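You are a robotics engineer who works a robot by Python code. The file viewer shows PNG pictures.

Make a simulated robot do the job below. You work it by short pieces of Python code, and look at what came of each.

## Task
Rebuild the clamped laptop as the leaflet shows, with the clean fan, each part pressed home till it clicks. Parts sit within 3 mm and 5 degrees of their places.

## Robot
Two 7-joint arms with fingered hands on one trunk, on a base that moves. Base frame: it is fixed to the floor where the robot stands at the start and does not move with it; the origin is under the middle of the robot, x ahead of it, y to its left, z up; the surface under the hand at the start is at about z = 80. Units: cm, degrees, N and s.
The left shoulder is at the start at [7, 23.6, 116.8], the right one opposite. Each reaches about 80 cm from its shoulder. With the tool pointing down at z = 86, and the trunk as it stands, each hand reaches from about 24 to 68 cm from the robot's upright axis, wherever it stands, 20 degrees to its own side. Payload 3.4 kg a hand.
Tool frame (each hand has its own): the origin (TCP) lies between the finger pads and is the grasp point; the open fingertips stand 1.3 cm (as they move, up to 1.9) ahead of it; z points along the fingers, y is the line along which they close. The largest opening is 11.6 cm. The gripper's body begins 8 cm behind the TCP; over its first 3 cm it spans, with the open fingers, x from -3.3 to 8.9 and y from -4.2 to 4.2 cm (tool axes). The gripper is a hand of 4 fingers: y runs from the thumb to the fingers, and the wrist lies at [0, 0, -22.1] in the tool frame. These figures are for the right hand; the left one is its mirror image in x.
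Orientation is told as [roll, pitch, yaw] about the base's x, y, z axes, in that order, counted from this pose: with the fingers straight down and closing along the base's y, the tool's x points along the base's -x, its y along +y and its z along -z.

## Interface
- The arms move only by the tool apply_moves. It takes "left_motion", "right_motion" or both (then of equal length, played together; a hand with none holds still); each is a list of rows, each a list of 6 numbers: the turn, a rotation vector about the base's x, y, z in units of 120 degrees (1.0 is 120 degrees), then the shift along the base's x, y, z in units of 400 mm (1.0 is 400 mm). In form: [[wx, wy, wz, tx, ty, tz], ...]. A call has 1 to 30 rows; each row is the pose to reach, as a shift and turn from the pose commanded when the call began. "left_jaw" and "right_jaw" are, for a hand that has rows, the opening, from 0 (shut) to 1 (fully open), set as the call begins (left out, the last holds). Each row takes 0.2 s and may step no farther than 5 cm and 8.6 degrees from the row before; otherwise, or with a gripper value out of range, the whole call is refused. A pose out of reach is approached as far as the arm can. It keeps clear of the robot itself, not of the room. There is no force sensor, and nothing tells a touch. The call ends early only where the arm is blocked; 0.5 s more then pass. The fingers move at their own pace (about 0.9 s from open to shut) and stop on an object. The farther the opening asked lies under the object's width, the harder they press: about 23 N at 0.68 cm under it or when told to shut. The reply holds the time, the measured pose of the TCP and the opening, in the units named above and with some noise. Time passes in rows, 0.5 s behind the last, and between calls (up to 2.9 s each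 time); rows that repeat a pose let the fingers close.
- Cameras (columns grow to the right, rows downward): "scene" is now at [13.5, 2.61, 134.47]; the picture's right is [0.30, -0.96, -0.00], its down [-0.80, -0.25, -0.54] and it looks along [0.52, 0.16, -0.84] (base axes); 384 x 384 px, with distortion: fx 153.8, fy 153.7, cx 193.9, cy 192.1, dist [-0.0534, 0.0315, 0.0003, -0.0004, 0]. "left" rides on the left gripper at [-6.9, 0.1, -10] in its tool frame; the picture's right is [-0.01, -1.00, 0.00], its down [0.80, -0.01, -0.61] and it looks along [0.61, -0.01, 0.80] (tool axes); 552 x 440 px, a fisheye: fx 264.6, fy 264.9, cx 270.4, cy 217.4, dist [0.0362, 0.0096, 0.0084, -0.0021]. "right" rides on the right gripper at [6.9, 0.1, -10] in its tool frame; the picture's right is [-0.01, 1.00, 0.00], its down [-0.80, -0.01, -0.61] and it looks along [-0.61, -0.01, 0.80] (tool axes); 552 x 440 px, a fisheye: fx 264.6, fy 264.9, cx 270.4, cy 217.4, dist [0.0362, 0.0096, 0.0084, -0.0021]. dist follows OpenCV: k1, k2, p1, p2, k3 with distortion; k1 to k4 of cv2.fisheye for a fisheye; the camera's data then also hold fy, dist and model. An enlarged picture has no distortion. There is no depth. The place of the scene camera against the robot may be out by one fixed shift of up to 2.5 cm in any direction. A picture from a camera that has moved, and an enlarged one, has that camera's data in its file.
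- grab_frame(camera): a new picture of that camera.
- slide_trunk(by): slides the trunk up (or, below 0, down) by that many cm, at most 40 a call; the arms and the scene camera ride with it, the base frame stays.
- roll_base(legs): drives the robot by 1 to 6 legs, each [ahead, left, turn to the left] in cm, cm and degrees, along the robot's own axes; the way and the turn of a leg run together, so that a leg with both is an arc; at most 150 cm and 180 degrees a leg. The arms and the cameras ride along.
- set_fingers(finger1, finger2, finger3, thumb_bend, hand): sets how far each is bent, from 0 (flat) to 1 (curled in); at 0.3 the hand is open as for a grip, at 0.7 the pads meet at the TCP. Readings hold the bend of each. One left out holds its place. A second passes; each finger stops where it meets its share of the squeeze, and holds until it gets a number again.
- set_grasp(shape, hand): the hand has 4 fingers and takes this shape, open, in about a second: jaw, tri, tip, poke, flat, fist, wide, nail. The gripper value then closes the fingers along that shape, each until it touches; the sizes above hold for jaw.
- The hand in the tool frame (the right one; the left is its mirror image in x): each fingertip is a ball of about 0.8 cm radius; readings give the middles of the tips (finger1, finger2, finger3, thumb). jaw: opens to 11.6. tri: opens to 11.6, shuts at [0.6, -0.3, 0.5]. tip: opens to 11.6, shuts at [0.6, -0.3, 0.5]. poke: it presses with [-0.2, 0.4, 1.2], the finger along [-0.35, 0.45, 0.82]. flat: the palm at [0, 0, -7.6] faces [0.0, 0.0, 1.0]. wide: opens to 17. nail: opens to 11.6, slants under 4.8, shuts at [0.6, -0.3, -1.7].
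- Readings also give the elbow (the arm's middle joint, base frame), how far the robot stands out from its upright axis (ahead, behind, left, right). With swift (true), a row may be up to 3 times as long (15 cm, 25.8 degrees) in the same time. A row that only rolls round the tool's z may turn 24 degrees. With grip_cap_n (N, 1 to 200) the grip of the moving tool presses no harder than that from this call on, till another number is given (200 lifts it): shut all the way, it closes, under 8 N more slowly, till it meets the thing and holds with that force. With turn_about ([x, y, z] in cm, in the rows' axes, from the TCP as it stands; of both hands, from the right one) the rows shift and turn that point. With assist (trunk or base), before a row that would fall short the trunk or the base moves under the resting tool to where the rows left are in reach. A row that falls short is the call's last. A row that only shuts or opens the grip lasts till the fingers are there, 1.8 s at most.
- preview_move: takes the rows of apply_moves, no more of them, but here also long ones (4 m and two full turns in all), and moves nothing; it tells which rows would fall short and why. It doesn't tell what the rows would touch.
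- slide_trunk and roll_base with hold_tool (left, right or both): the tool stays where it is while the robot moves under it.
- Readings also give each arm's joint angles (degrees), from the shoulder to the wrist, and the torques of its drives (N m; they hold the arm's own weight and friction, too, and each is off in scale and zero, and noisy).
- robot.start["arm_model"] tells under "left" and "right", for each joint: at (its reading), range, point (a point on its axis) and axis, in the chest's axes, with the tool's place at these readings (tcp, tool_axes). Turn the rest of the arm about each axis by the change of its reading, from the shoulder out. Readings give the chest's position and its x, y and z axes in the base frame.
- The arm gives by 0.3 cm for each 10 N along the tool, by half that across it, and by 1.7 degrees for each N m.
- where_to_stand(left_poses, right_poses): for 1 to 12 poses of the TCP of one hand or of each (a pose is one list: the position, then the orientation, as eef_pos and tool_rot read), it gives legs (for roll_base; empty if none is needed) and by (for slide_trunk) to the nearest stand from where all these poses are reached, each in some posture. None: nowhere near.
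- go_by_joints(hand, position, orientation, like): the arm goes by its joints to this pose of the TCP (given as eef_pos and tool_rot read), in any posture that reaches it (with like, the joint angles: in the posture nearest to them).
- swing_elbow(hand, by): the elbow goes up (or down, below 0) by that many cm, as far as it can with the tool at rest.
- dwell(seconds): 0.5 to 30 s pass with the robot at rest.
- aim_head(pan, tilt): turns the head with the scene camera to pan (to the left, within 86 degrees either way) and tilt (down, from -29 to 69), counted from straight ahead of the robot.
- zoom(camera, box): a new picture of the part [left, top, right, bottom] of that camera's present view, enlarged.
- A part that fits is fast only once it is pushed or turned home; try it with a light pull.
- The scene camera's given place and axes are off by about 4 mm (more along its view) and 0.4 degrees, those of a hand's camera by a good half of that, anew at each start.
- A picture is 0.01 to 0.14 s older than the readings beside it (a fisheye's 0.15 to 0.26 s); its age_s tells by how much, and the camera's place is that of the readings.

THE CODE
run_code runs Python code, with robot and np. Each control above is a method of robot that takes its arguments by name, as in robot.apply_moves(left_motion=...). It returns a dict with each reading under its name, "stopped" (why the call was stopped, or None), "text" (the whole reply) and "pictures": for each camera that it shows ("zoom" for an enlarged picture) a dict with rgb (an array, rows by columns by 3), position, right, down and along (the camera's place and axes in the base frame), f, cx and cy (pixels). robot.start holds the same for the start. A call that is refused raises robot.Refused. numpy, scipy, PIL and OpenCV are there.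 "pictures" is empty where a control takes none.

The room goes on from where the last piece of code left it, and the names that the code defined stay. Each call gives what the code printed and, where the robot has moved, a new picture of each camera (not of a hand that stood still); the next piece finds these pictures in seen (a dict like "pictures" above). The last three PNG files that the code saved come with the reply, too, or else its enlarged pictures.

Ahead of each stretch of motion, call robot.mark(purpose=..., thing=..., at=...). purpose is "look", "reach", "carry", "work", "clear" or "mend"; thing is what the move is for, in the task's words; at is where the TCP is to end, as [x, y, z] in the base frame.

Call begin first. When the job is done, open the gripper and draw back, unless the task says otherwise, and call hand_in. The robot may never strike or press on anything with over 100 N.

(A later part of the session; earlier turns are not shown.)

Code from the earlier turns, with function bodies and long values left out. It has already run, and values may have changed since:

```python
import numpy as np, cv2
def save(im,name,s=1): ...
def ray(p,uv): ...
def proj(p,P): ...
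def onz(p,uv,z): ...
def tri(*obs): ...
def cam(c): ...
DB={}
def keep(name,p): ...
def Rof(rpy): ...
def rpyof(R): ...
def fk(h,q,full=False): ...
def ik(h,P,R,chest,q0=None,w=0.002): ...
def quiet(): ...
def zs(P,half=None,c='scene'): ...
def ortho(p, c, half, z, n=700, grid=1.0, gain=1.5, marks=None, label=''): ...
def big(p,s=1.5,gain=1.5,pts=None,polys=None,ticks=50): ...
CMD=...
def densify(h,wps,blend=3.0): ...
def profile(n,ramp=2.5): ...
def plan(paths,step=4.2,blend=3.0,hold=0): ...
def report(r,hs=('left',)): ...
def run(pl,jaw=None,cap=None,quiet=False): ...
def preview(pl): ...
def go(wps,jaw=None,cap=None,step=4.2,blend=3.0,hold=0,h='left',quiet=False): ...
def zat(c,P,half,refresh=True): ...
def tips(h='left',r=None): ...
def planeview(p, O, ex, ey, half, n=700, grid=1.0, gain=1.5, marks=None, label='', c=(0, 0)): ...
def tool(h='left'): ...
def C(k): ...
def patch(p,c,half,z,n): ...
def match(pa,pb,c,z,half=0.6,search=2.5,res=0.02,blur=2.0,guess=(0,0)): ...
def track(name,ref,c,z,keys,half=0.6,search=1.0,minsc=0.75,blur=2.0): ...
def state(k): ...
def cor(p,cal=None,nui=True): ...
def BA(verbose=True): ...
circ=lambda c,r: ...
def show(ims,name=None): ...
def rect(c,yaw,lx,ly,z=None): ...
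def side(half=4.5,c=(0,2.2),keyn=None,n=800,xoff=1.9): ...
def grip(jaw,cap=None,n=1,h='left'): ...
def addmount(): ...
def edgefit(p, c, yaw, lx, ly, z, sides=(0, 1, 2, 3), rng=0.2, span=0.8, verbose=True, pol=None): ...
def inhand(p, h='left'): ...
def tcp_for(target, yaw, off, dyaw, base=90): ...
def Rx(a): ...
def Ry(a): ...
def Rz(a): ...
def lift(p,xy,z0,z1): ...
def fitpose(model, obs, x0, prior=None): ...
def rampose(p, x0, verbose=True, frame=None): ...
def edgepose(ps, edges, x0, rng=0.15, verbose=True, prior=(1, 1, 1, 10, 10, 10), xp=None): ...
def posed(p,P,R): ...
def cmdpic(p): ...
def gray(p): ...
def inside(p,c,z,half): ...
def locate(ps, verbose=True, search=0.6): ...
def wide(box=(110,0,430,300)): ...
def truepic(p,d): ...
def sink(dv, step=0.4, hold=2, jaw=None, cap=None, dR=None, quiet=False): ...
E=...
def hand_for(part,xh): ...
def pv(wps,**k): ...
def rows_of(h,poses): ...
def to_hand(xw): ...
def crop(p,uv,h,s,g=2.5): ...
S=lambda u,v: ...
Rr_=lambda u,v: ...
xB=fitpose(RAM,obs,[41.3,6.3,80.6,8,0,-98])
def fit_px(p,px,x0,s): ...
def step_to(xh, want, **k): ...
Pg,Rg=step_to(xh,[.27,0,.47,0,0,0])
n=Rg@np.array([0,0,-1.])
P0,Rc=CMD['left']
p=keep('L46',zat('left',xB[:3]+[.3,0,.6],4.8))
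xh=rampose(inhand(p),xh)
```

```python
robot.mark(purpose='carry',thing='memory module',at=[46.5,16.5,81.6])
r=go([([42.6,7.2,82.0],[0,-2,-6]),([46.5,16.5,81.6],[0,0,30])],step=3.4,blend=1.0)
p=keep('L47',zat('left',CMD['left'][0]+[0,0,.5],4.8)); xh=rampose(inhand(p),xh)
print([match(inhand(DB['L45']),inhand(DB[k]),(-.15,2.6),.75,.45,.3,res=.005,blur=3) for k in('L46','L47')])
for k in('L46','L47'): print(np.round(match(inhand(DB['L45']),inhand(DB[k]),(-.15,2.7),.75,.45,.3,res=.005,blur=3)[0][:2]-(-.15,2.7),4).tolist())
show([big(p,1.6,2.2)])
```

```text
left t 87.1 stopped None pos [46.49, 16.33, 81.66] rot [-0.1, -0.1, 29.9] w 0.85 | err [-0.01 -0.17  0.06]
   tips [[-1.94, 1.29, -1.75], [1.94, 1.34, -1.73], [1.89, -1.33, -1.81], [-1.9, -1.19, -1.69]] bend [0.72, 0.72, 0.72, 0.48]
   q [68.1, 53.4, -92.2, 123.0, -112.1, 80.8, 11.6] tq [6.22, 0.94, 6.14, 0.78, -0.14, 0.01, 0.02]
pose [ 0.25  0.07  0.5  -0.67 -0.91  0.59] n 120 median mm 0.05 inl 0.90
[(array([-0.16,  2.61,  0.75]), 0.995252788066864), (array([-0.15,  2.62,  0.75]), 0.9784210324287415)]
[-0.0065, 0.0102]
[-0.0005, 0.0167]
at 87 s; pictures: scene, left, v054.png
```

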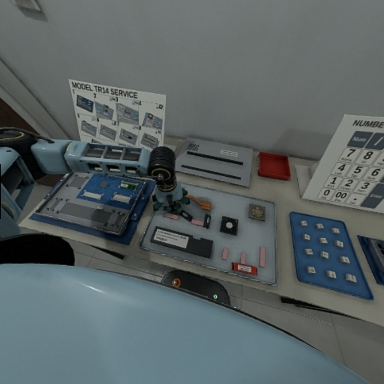

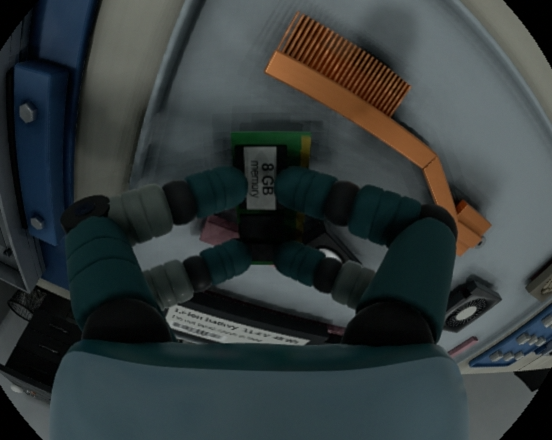

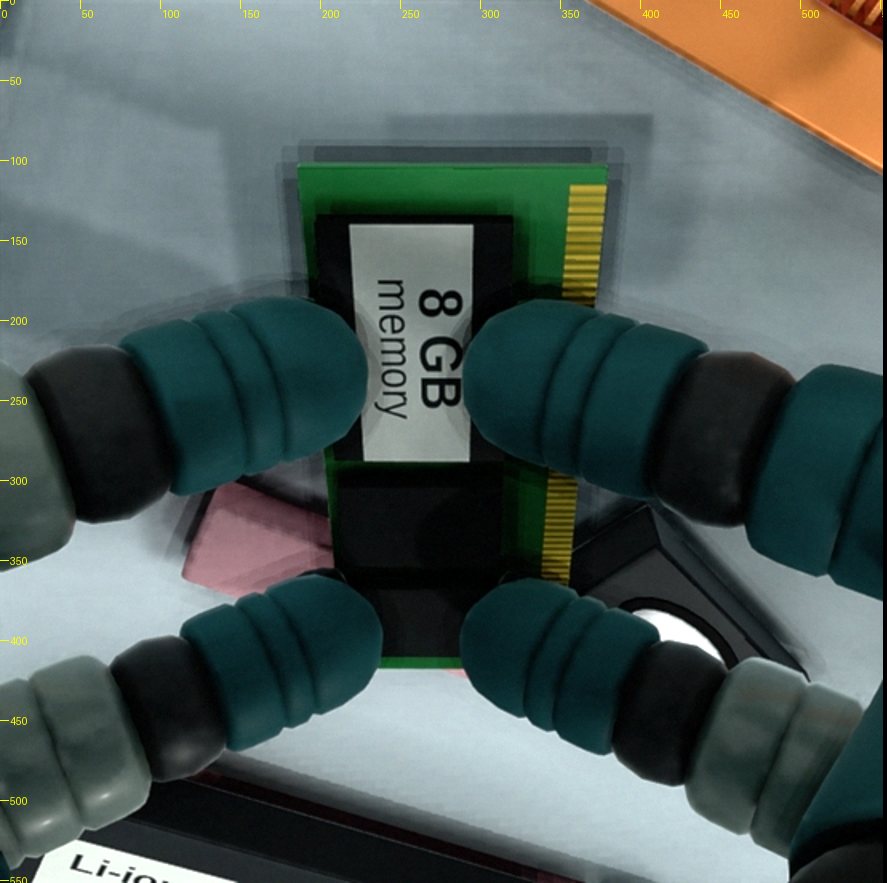

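```python
xh0=np.array([.25,.08,.5,0,-.2,.55])
Pe,Re=hand_for([43.33,36.0,82.85,0,0,3.76],xh0); Pe=Pe+[.15,-.08,0]
robot.mark(purpose='carry',thing='memory module',at=Pe.tolist())
r=go([([45.5,21,83.6],[0,0,55]),([43.6,33,83.9],[0,0,90]),(Pe+[0,0,.9],Re),(Pe,Re)],step=3.8,blend=1.5,hold=1)
p=keep('L48',zat('left',[43.3,36,82.7],4.8)); xh=rampose(inhand(p),xh); d=locate(cmdpic(wide()))
tp=truepic(p,d); xw=rampose(tp,[43.33,36,82.85,0,0,3.76])
show([ortho(tp,[43.3,36],4.6,82.25,n=920,grid=.5,gain=2,marks=[rect((43.33,36.0),3.76,3.0,6.96)])])
```

```text
left t 91.1 stopped None pos [43.23, 35.53, 82.53] rot [0.1, 0.1, 93.2] w 0.84 | err [-0.   -0.3   0.18]
   tips [[-1.89, 1.34, -1.72], [1.95, 1.27, -1.72], [1.88, -1.37, -1.71], [-1.9, -1.19, -1.69]] bend [0.72, 0.73, 0.72, 0.48]
   q [61.4, 91.0, -86.4, 126.6, -105.0, 70.0, 41.6] tq [3.26, 4.3, 5.84, -0.04, -0.07, 0.0, 0.03]
pose [ 0.25  0.07  0.5  -0.67 -1.18  0.54] n 125 median mm 0.04 inl 0.89
TCP true-cmd [-0.09  0.02  0.09] yaw -0.24 n 52 inl 46
pose [43.4  35.93 82.93 -0.69 -0.99  3.5 ] n 126 median mm 0.05 inl 0.88
at 91 s; pictures: scene, left, v055.png
```

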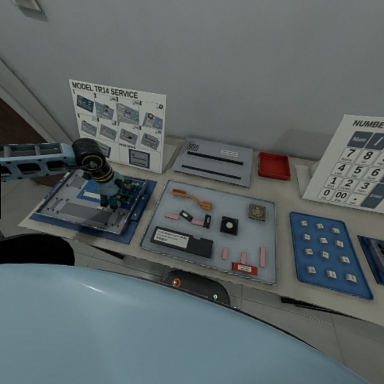

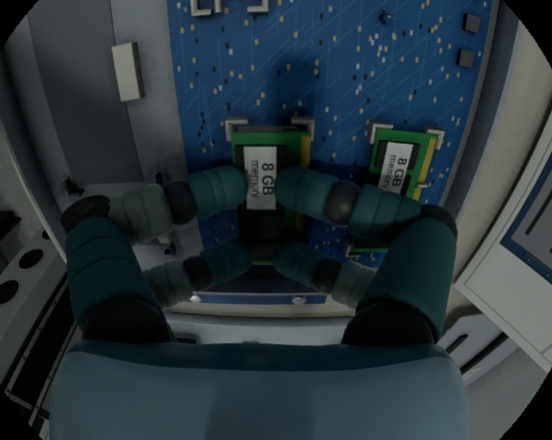

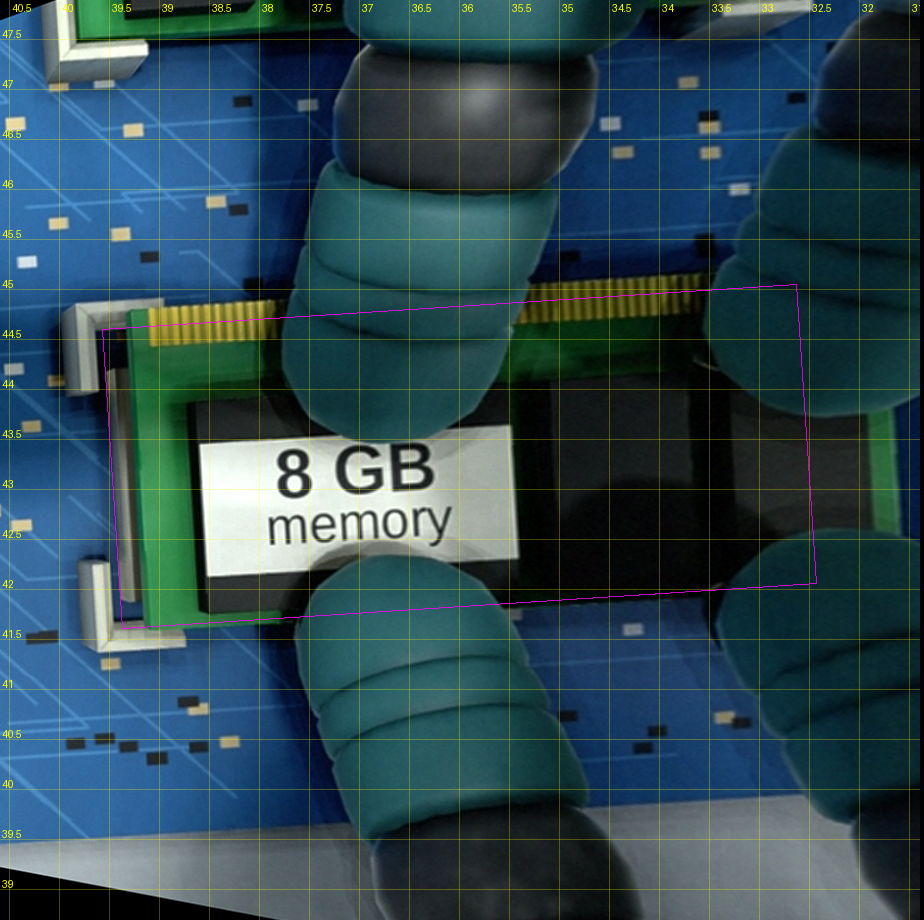

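```python
P0,Rc=CMD['left']; Rn=Rz(.25)@Rc
r=go([(P0+[-.06,.06,-.3],Rn),(P0+[-.06,.06,-.66],Rn)],step=.3,blend=.1,hold=1)
p=keep('L49',zat('left',[43.3,36,82.4],4.8)); xh=rampose(inhand(p),xh); d=locate(cmdpic(wide()))
tp=truepic(p,d); xw=rampose(tp,[43.33,36,82.35,0,0,3.76])
show([big(zat('left',[43.1,39,82.2],2.3),1.6,2.2),big(zat('scene',[43.4,35,82.3],5.5),2.3,1.8)])
```

```text
left t 92.3 stopped None pos [43.19, 35.7, 81.75] rot [0.1, 0.0, 93.2] w 0.79 | err [ 0.02 -0.19  0.06]
   tips [[-1.89, 1.34, -1.72], [1.95, 1.27, -1.72], [1.88, -1.37, -1.71], [-1.9, -1.19, -1.69]] bend [0.72, 0.73, 0.72, 0.48]
   q [60.6, 90.5, -86.9, 125.9, -105.8, 69.0, 41.7] tq [3.05, 4.06, 5.44, 0.42, -0.07, 0.01, -0.01]
pose [ 0.29  0.06  0.46 -0.5   1.92  0.36] n 128 median mm 0.05 inl 0.84
TCP true-cmd [-0.04  0.01  0.18] yaw -0.07 n 43 inl 42
pose [43.41 35.97 82.33 -0.49  2.13  3.74] n 128 median mm 0.05 inl 0.84
at 92 s; pictures: scene, left, v056.png
```

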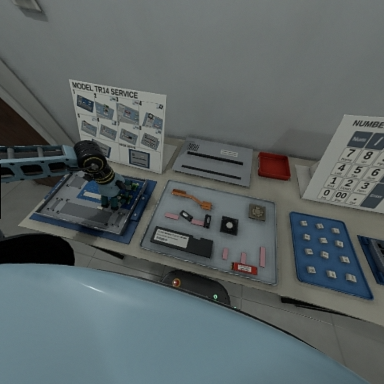

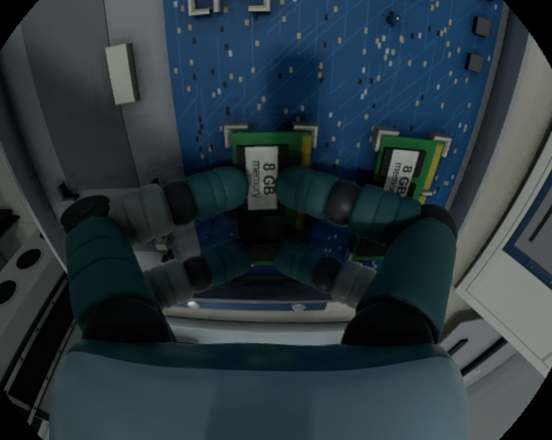

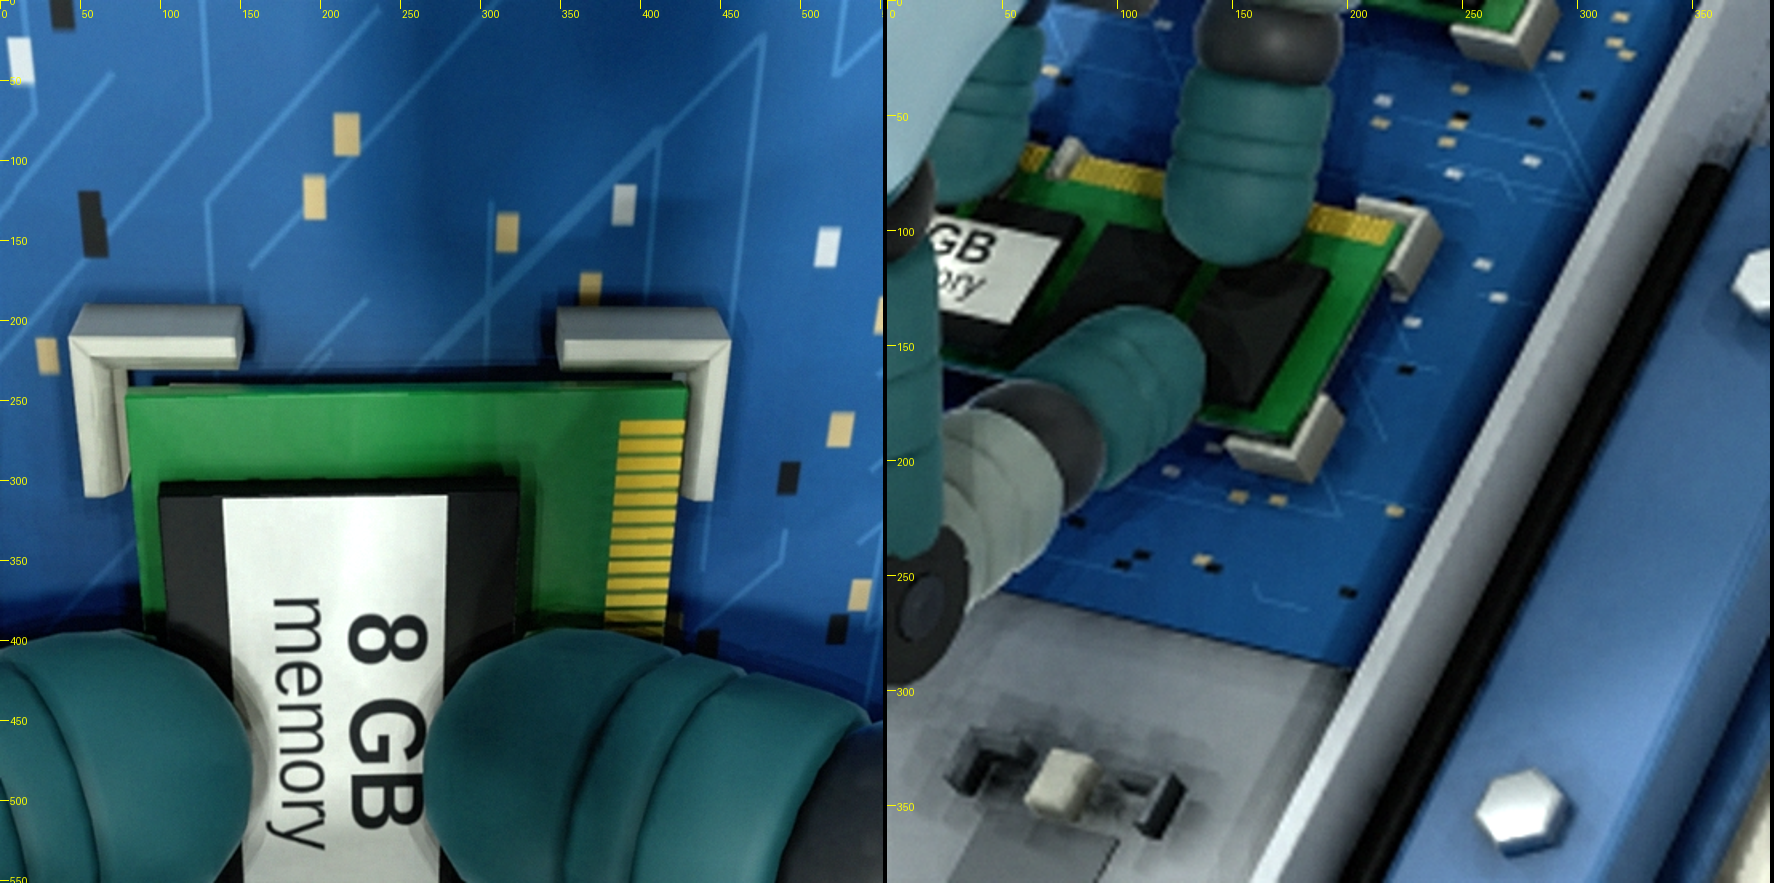

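```python
robot.mark(purpose='work',thing='memory module',at=[43.15,35.9,81.6])
P0,Rc=CMD['left']
r=go([(P0+[-.04,.02,-.65],None)],step=.3,hold=2)
p=keep('L50',zat('left',[43.3,36,82.3],4.8)); xh=rampose(inhand(p),xh); d=locate(cmdpic(wide()))
tp=truepic(p,d); xw=rampose(tp,[43.33,36,82.2,0,0,3.76])
show([big(zat('left',[43.1,39,82.2],2.3),1.6,2.2),big(zat('scene',[43.4,35,82.3],5.5),2.3,1.8)])
```

```text
left t 93.6 stopped None pos [43.12, 35.77, 81.64] rot [0.1, -0.1, 93.3] w 0.92 | err [-0.01 -0.14  0.6 ]
   tips [[-1.85, 1.22, -1.68], [1.93, 1.27, -1.78], [1.9, -1.22, -1.88], [-1.9, -1.19, -1.69]] bend [0.72, 0.72, 0.72, 0.48]
   q [60.3, 90.5, -87.0, 125.7, -106.3, 68.5, 41.7] tq [0.51, 2.13, 0.35, 0.34, 0.43, 0.14, -0.01]
pose [ 0.26  0.07  0.53 -0.31 -0.55  0.19] n 130 median mm 0.05 inl 0.86
TCP true-cmd [-0.03 -0.01  0.56] yaw -0.06 n 40 inl 38
pose [43.37 35.98 82.13 -0.28 -0.28  3.6 ] n 130 median mm 0.05 inl 0.88
at 94 s; pictures: scene, v057.png
```

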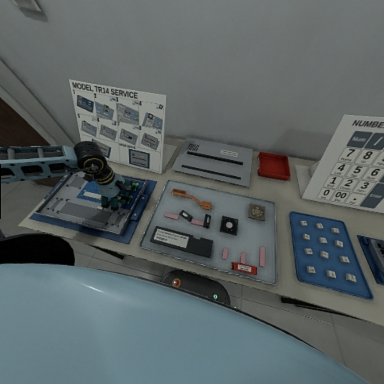

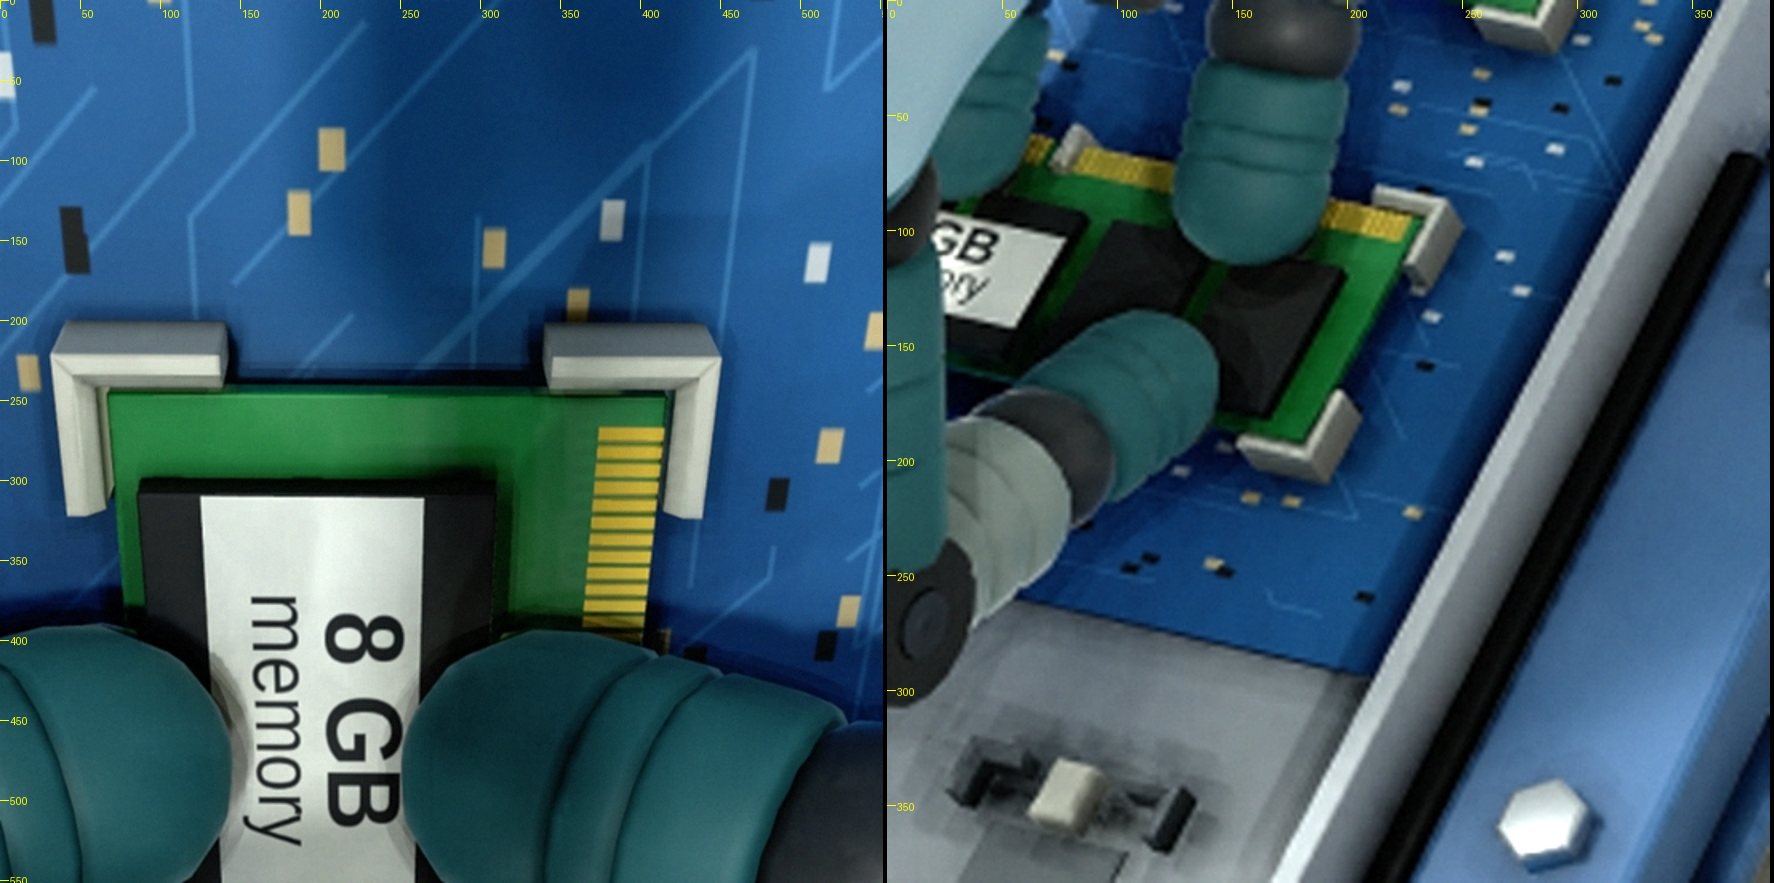

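```python
P0,Rc=CMD['left']
r=go([(P0+[0,0,1.6],None)],step=.5,hold=1)
p=keep('L51',zat('left',[43.3,36,82.3],4.8)); d=locate(cmdpic(wide()))
tp=truepic(p,d); x=[43.36,35.98,82.15,0,0,3.7]
for rg in(.1,.05): x=edgepose([tp],E,x,rng=rg,prior=(1,1,1,3,3,5),xp=[43.36,35.98,82.2,0,0,3.76])
show([big(p,1.6,2.2),big(zat('scene',[45,35,82.3],7.5),2.3,1.8)])
```

```text
left t 95.6 stopped None pos [43.07, 35.76, 82.68] rot [0.3, 0.0, 93.3] w 0.0 | err [-0.06 -0.15  0.04]
   tips [[-1.84, 0.55, -1.77], [1.9, 0.67, -1.79], [1.82, -0.67, -1.77], [-1.88, -0.57, -1.8]] bend [0.76, 0.76, 0.76, 0.55]
   q [61.0, 91.6, -85.7, 126.9, -104.7, 70.2, 41.3] tq [3.39, 3.35, 5.82, 0.46, -0.13, 0.04, -0.01]
TCP true-cmd [-0.16  0.03  0.06] yaw -0.09 n 50 inl 49
pose [43.36 36.   82.22 -0.9   0.23  3.53] n 57 median mm 0.04 inl 0.93
pose [43.36 36.   82.2  -0.55  0.31  3.54] n 55 median mm 0.05 inl 0.96
at 96 s; pictures: scene, left, v058.png
```

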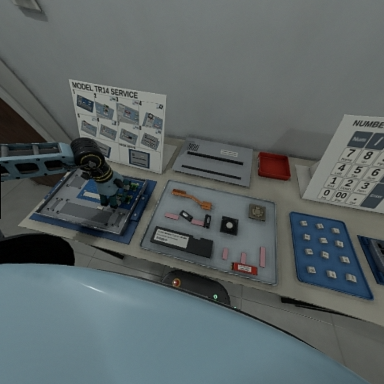

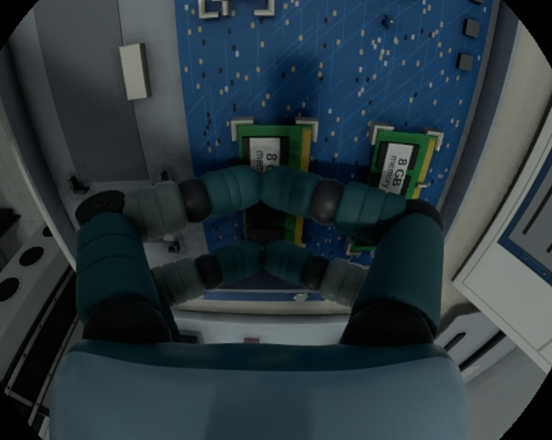

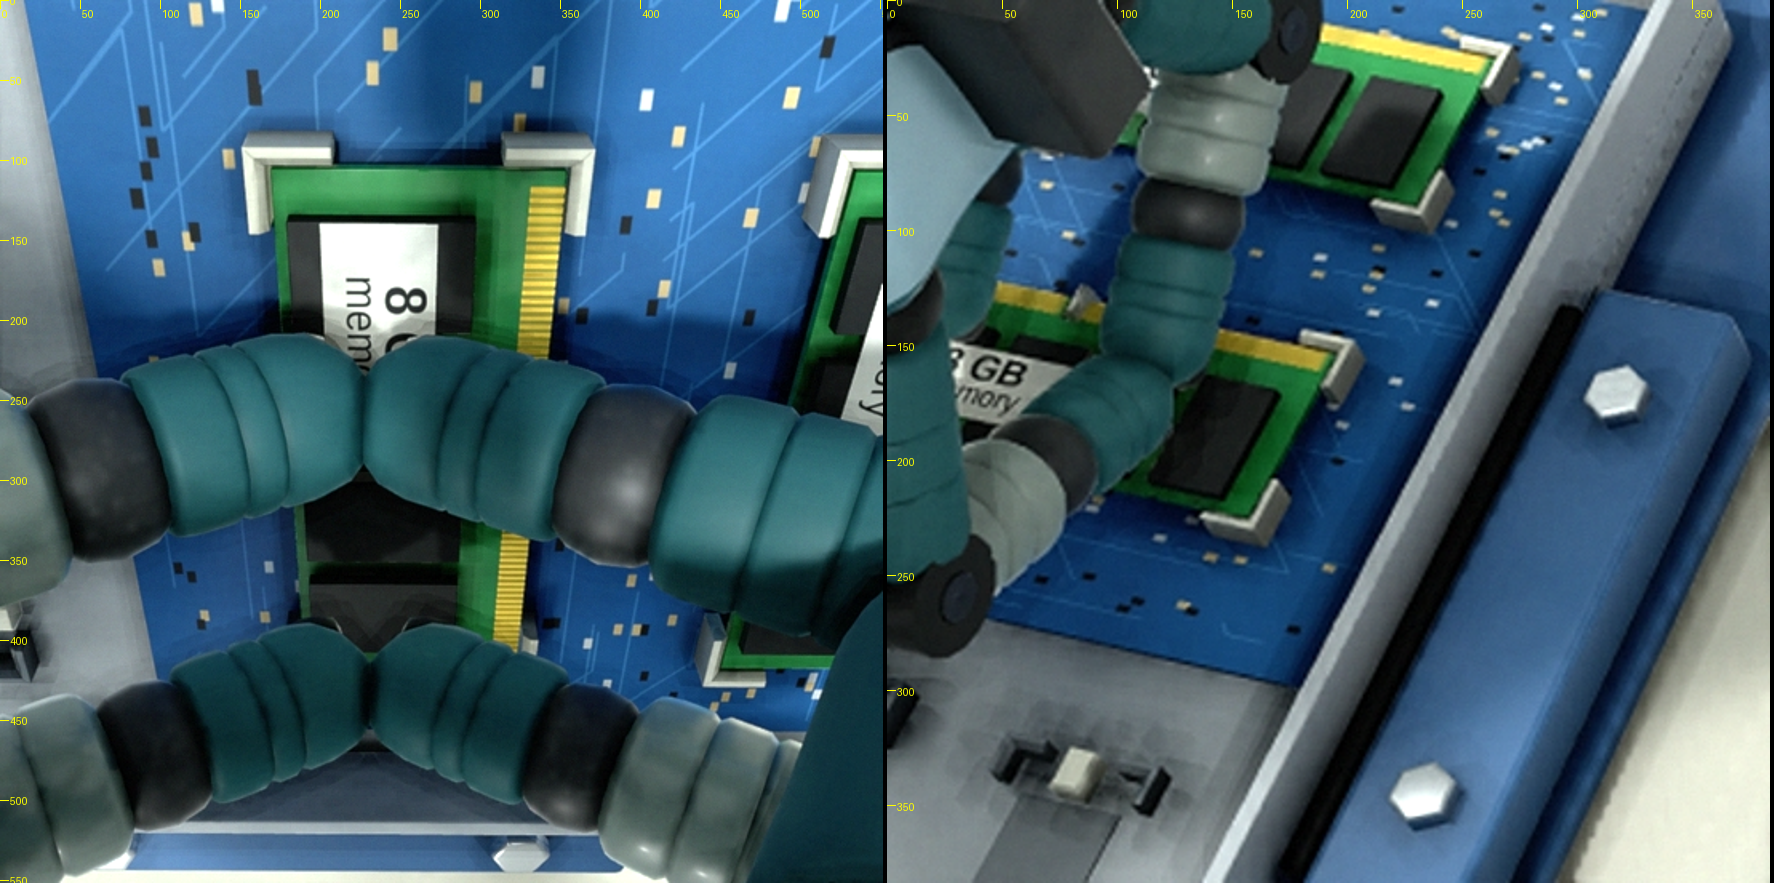

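```python
Pg,Rg=hand_for([32.85,-12.3,80.97,0,0,184.7],[-.13,0,.72,0,0,0]); print(Pg,rpyof(Rg))
pl=plan({'left':[([43,33,86],[0,0,82]),([40,10,87],[0,0,0]),([34,-10,85],[0,0,-78]),(Pg+[0,0,1.6],Rg)]},step=4.6,blend=3.5,hold=3)
preview(pl)
robot.mark(purpose='reach',thing='SSD',at=Pg.tolist())
r=run(pl,{'left':1.8},cap=20)
p=keep('L52',zat('left',[32.85,-12.3,80.8],5.2))
show([big(p,1.6,1.8),ortho(cmdpic(p),[32.85,-12.2],4.6,80.97,n=920,grid=.5)])
```

```text
[ 32.72 -12.31  80.25] [  0.    0.  -85.3]
28 rows: every row is in reach
left fingertips at the last pose, as now bent (base frame): [[33.4, -14.3, 83.6], [33.1, -10.5, 83.7], [31.9, -10.6, 83.7], [32.2, -14.4, 83.7]]
left t 102.1 stopped None pos [32.65, -12.41, 82.17] rot [0.0, 0.0, -85.2] w 1.77 | err [-0.07 -0.1   0.32]
   tips [[-1.87, 1.7, -1.87], [1.87, 1.66, -1.77], [1.89, -1.61, -1.86], [-1.94, -1.78, -1.65]] bend [0.69, 0.7, 0.7, 0.48]
   q [71.4, -9.1, -102.4, 101.6, -110.0, 84.9, -61.5] tq [5.96, -4.4, 7.16, 1.35, -0.07, 0.1, 0.02]
at 102 s; pictures: scene, left, v059.png
```

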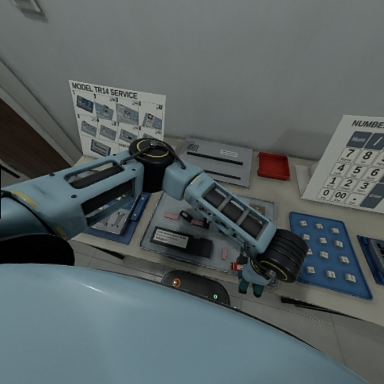

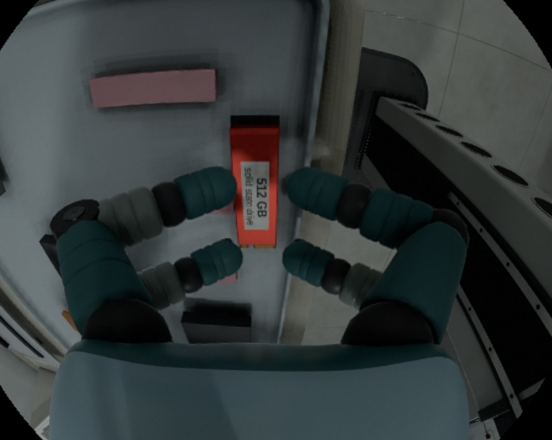

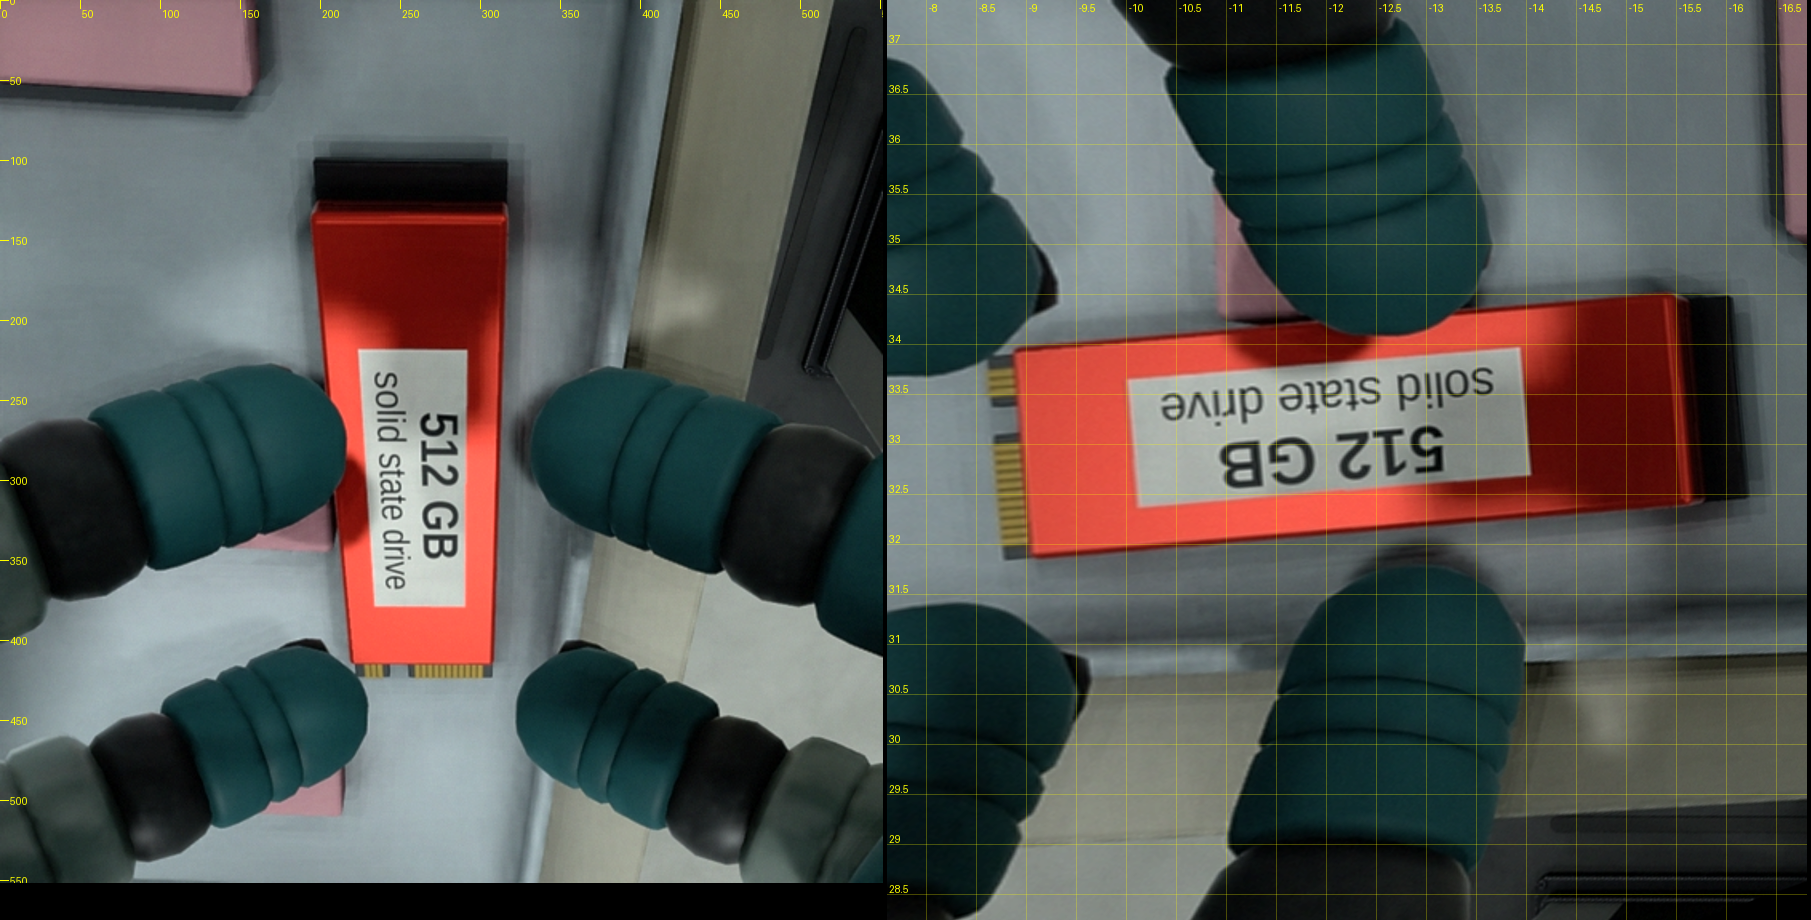

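```python
for k in('R2_ssd','L0_ssd'): edgefit(C(k),(32.87,-12.04),4.7,1.3,4.04,80.99,pol=1,rng=.3)
pc=cmdpic(p); edgefit(pc,(33.17,-12.02),4.7,1.29,3.95,80.97,pol=1); edgefit(pc,(33.19,-12.27),4.7,2.07,6.63,80.97,rng=.1)
```

```text
centre [ 32.9  -12.17] yaw 4.97 size 1.31 4.01 {0: (np.float64(5.0), np.float64(1.0)), 1: (np.float64(4.8), np.float64(1.0)), 2: (np.float64(5.0), np.float64(1.0)), 3: (np.float64(4.8), np.float64(1.0))}
centre [ 32.89 -12.2 ] yaw 4.93 size 1.31 4.02 {0: (np.float64(4.9), np.float64(1.0)), 1: (np.float64(5.0), np.float64(1.0)), 2: (np.float64(5.0), np.float64(1.0)), 3: (np.float64(5.0), np.float64(1.0))}
centre [ 33.18 -12.02] yaw 4.68 size 1.29 3.94 {0: (np.float64(4.7), np.float64(1.0)), 1: (np.float64(4.7), np.float64(1.0)), 2: (np.float64(4.7), np.float64(1.0)), 3: (np.float64(4.5), np.float64(1.0))}
centre [ 33.19 -12.27] yaw 4.79 size 2.03 6.62 {0: (np.float64(4.8), np.float64(0.48)), 1: (np.float64(3.9), np.float64(1.0)), 2: (np.float64(4.8), np.float64(0.78)), 3: (np.float64(5.1), np.float64(1.0))}
at 102 s; pictures: none, as the robot has not moved
```

```python
def rect_edges(cx,cy,lx,ly,z,pol,m=.1,sides=(0,1,2,3)):
    x0,x1,y0,y1=cx-lx/2,cx+lx/2,cy-ly/2,cy+ly/2
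    e=[((x1,y0+m,z),(x1,y1-m,z),pol),((x0+m,y0,z),(x1-m,y0,z),pol),((x0,y1-m,z),(x0,y0+m,z),pol),((x1-m,y1,z),(x0+m,y1,z),pol)]
    return [e[i] for i in sides]
def fit(ps,edges,x0,rngs=(.25,.12,.06),prior=(1,1,1,4,4,10),verbose=True):
    x=np.array(x0,float); ps=[ps] if isinstance(ps,dict) else ps
    for i,rg in enumerate(rngs): x=edgepose(ps,edges,x,rng=rg,verbose=verbose and i==len(rngs)-1,prior=prior,xp=x0)
    return x
SSDE=rect_edges(0,-.255,1.31,4.015,0.0,(-.2,1,1))+rect_edges(0,0,2.1,6.75,0,(1,-1,-1),sides=(1,))+[((1.05,1.9,0),(1.05,3.2,0),(1,-1,-1)),((-1.05,3.2,0),(-1.05,1.9,0),(1,-1,-1))]
xc=fit(pc,SSDE,[33.2,-12.15,80.75,0,0,184.7]); xh=to_hand(xc); print(xh)
xc[3:5]=0
Pg,Rg=hand_for(xc,[-.13,0,.70,0,0,0]); print(Pg)
r=go([(Pg+[0,0,.8],Rg),(Pg,Rg)],step=.6,blend=.3,hold=3)
p=keep('L53',zat('left',[32.85,-12.3,80.8],5.2)); xh=fit(inhand(p),SSDE,[-.13,0,.7,0,0,0])
show([big(p,1.6,1.8),side(5,keyn='R53',xoff=-1.9)])
```

```text
pose [ 33.2  -12.21  80.9    0.41   0.04 184.67] n 115 median mm 0.08 inl 1.00
[-0.48 -0.06 -0.95  0.41  0.04 -0.03]
[ 33.07 -12.23  80.2 ]
left t 103.5 stopped None pos [33.04, -12.28, 80.33] rot [0.0, 0.0, -85.2] w 1.77 | err [-0.03 -0.05  0.13]
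   tips [[-1.87, 1.7, -1.87], [1.87, 1.66, -1.77], [1.89, -1.61, -1.86], [-1.94, -1.78, -1.65]] bend [0.69, 0.7, 0.7, 0.48]
   q [70.3, -8.9, -104.4, 100.0, -111.4, 82.9, -62.4] tq [5.3, -4.05, 7.05, 0.69, -0.09, -0.02, -0.06]
pose [-0.18  0.16  0.69  0.39  0.27 -0.01] n 115 median mm 0.06 inl 1.00
at 104 s; pictures: scene, left, v060.png
```

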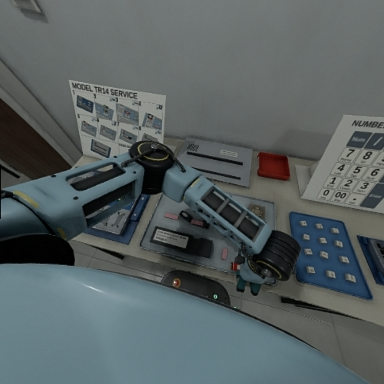

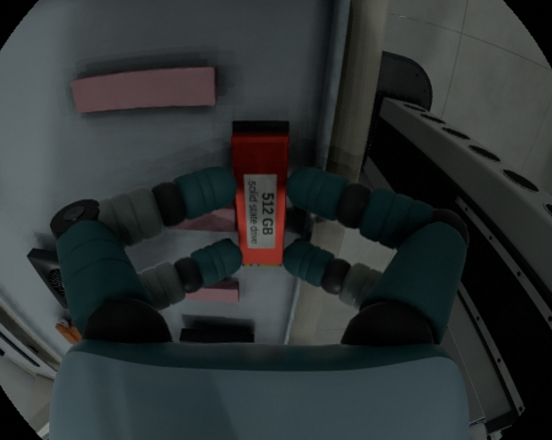

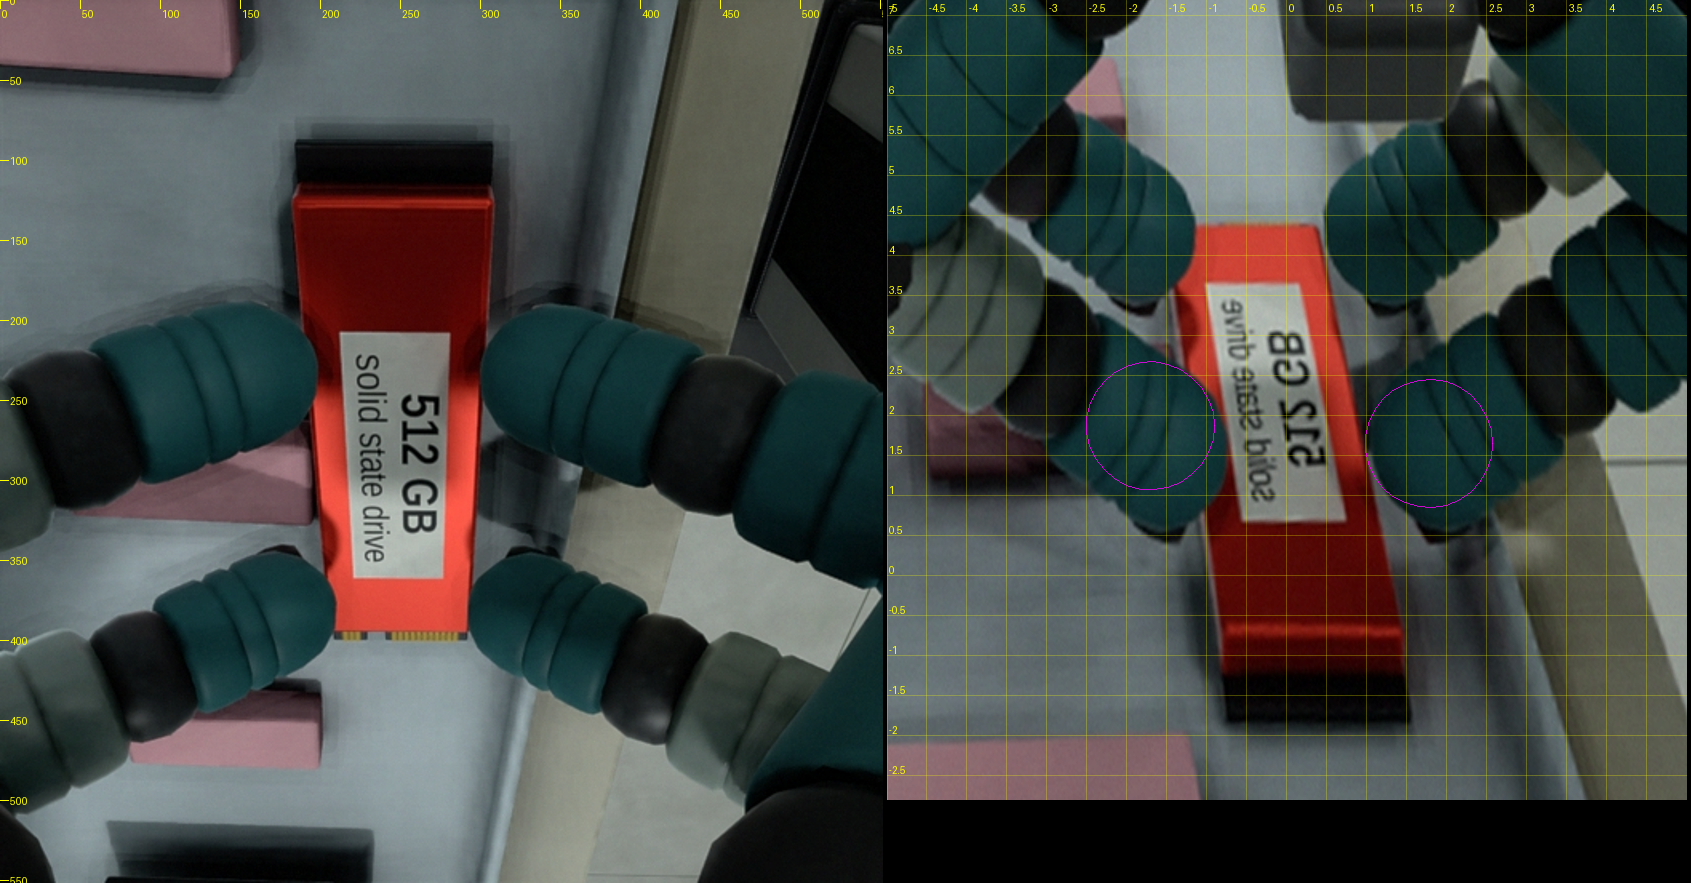

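```python
r=sink([-.04,0,-.14],step=.2,hold=1,quiet=True)
p=zat('left',[32.85,-12.3,80.8],5.2); xh=fit(inhand(p),SSDE,xh+[0,0,.14,0,0,0])
if xh[2]<.9:
    r=grip(0,cap=4,n=1)
    p=keep('L54',zat('left',[32.85,-12.3,80.8],5.2)); xh=fit(inhand(p),SSDE,xh)
    show([big(p,1.6,1.8),side(5,keyn='R54',xoff=-1.9)])
```

```text
pose [-0.11  0.15  0.83  0.37  0.19 -0.02] n 115 median mm 0.08 inl 1.00
left t 105.1 stopped None pos [33.07, -12.26, 80.1] rot [0.0, -0.1, -85.2] w 1.06 | err [-0.04 -0.04  0.04]
   tips [[-1.9, 1.38, -1.71], [1.86, 1.44, -1.8], [1.93, -1.39, -1.67], [-1.9, -1.32, -1.66]] bend [0.71, 0.72, 0.72, 0.48]
   q [70.2, -8.9, -104.5, 99.8, -111.5, 82.6, -62.6] tq [5.11, -3.93, 6.0, 0.64, -0.09, 0.02, 0.0]
pose [-0.16  0.14  0.78  0.32  0.74  0.38] n 110 median mm 0.07 inl 0.99
at 105 s; pictures: scene, left, v061.png
```

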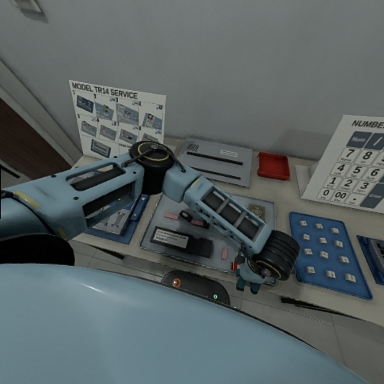

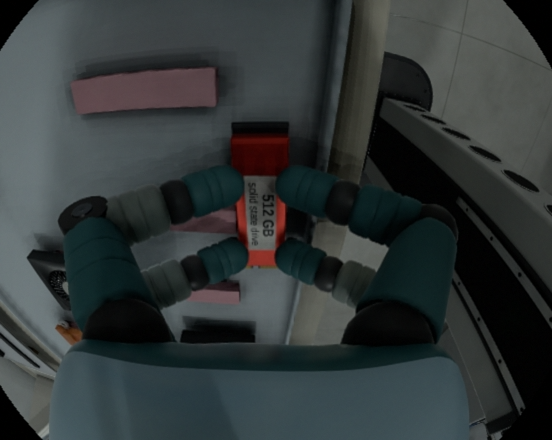

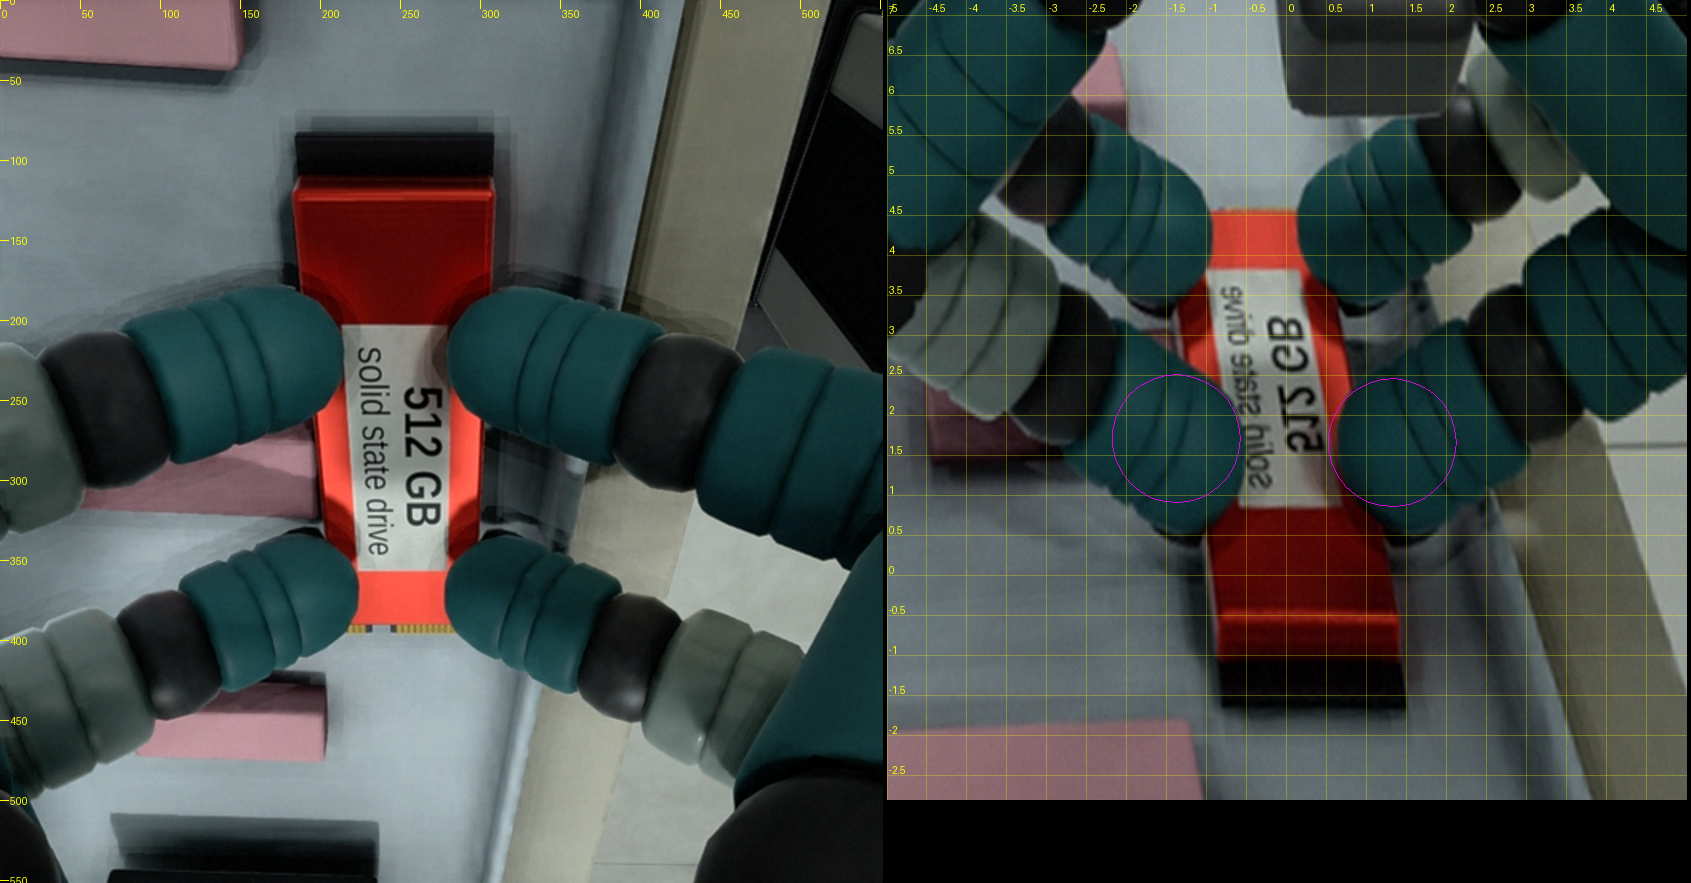

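```python
robot.mark(purpose='carry',thing='SSD',at=[41.1,48.4,82.5])
P0,Rc=CMD['left']
r=run({'left':[(P0+np.array([0,0,dz]),Rc) for dz in(.15,.4,.8,1.2,1.4)]})
p=keep('L55',zat('left',[32.85,-12.3,82.1],5.2)); xh=fit(inhand(p),SSDE,xh)
res=edgefit(C('L0_ssdslot'),(41.15,48.1),3.76,1.65,7.6,81.93,pol=1,rng=.4)
show([big(p,1.5,1.8),ortho(C('L0_ssdslot'),[41.1,48.1],5,82.2,n=1000,grid=.5)])
```

```text
left t 106.4 stopped None pos [33.03, -12.25, 81.62] rot [0.0, 0.0, -85.2] w 1.06 | err [-0.08 -0.03  0.16]
   tips [[-1.9, 1.38, -1.71], [1.86, 1.44, -1.8], [1.93, -1.39, -1.67], [-1.9, -1.32, -1.66]] bend [0.71, 0.72, 0.72, 0.48]
   q [71.4, -8.7, -103.0, 101.2, -110.2, 84.1, -62.1] tq [6.27, -3.52, 7.37, 1.23, -0.03, 0.08, 0.12]
pose [-0.12  0.16  0.88  0.47  0.46  0.22] n 110 median mm 0.09 inl 0.99
centre [41.17 47.98] yaw 3.75 size 1.81 7.41 {0: (np.float64(3.8), np.float64(1.0)), 1: (np.float64(3.8), np.float64(0.97)), 2: (np.float64(3.7), np.float64(1.0)), 3: (np.float64(3.6), np.float64(1.0))}
at 106 s; pictures: scene, left, v062.png
```

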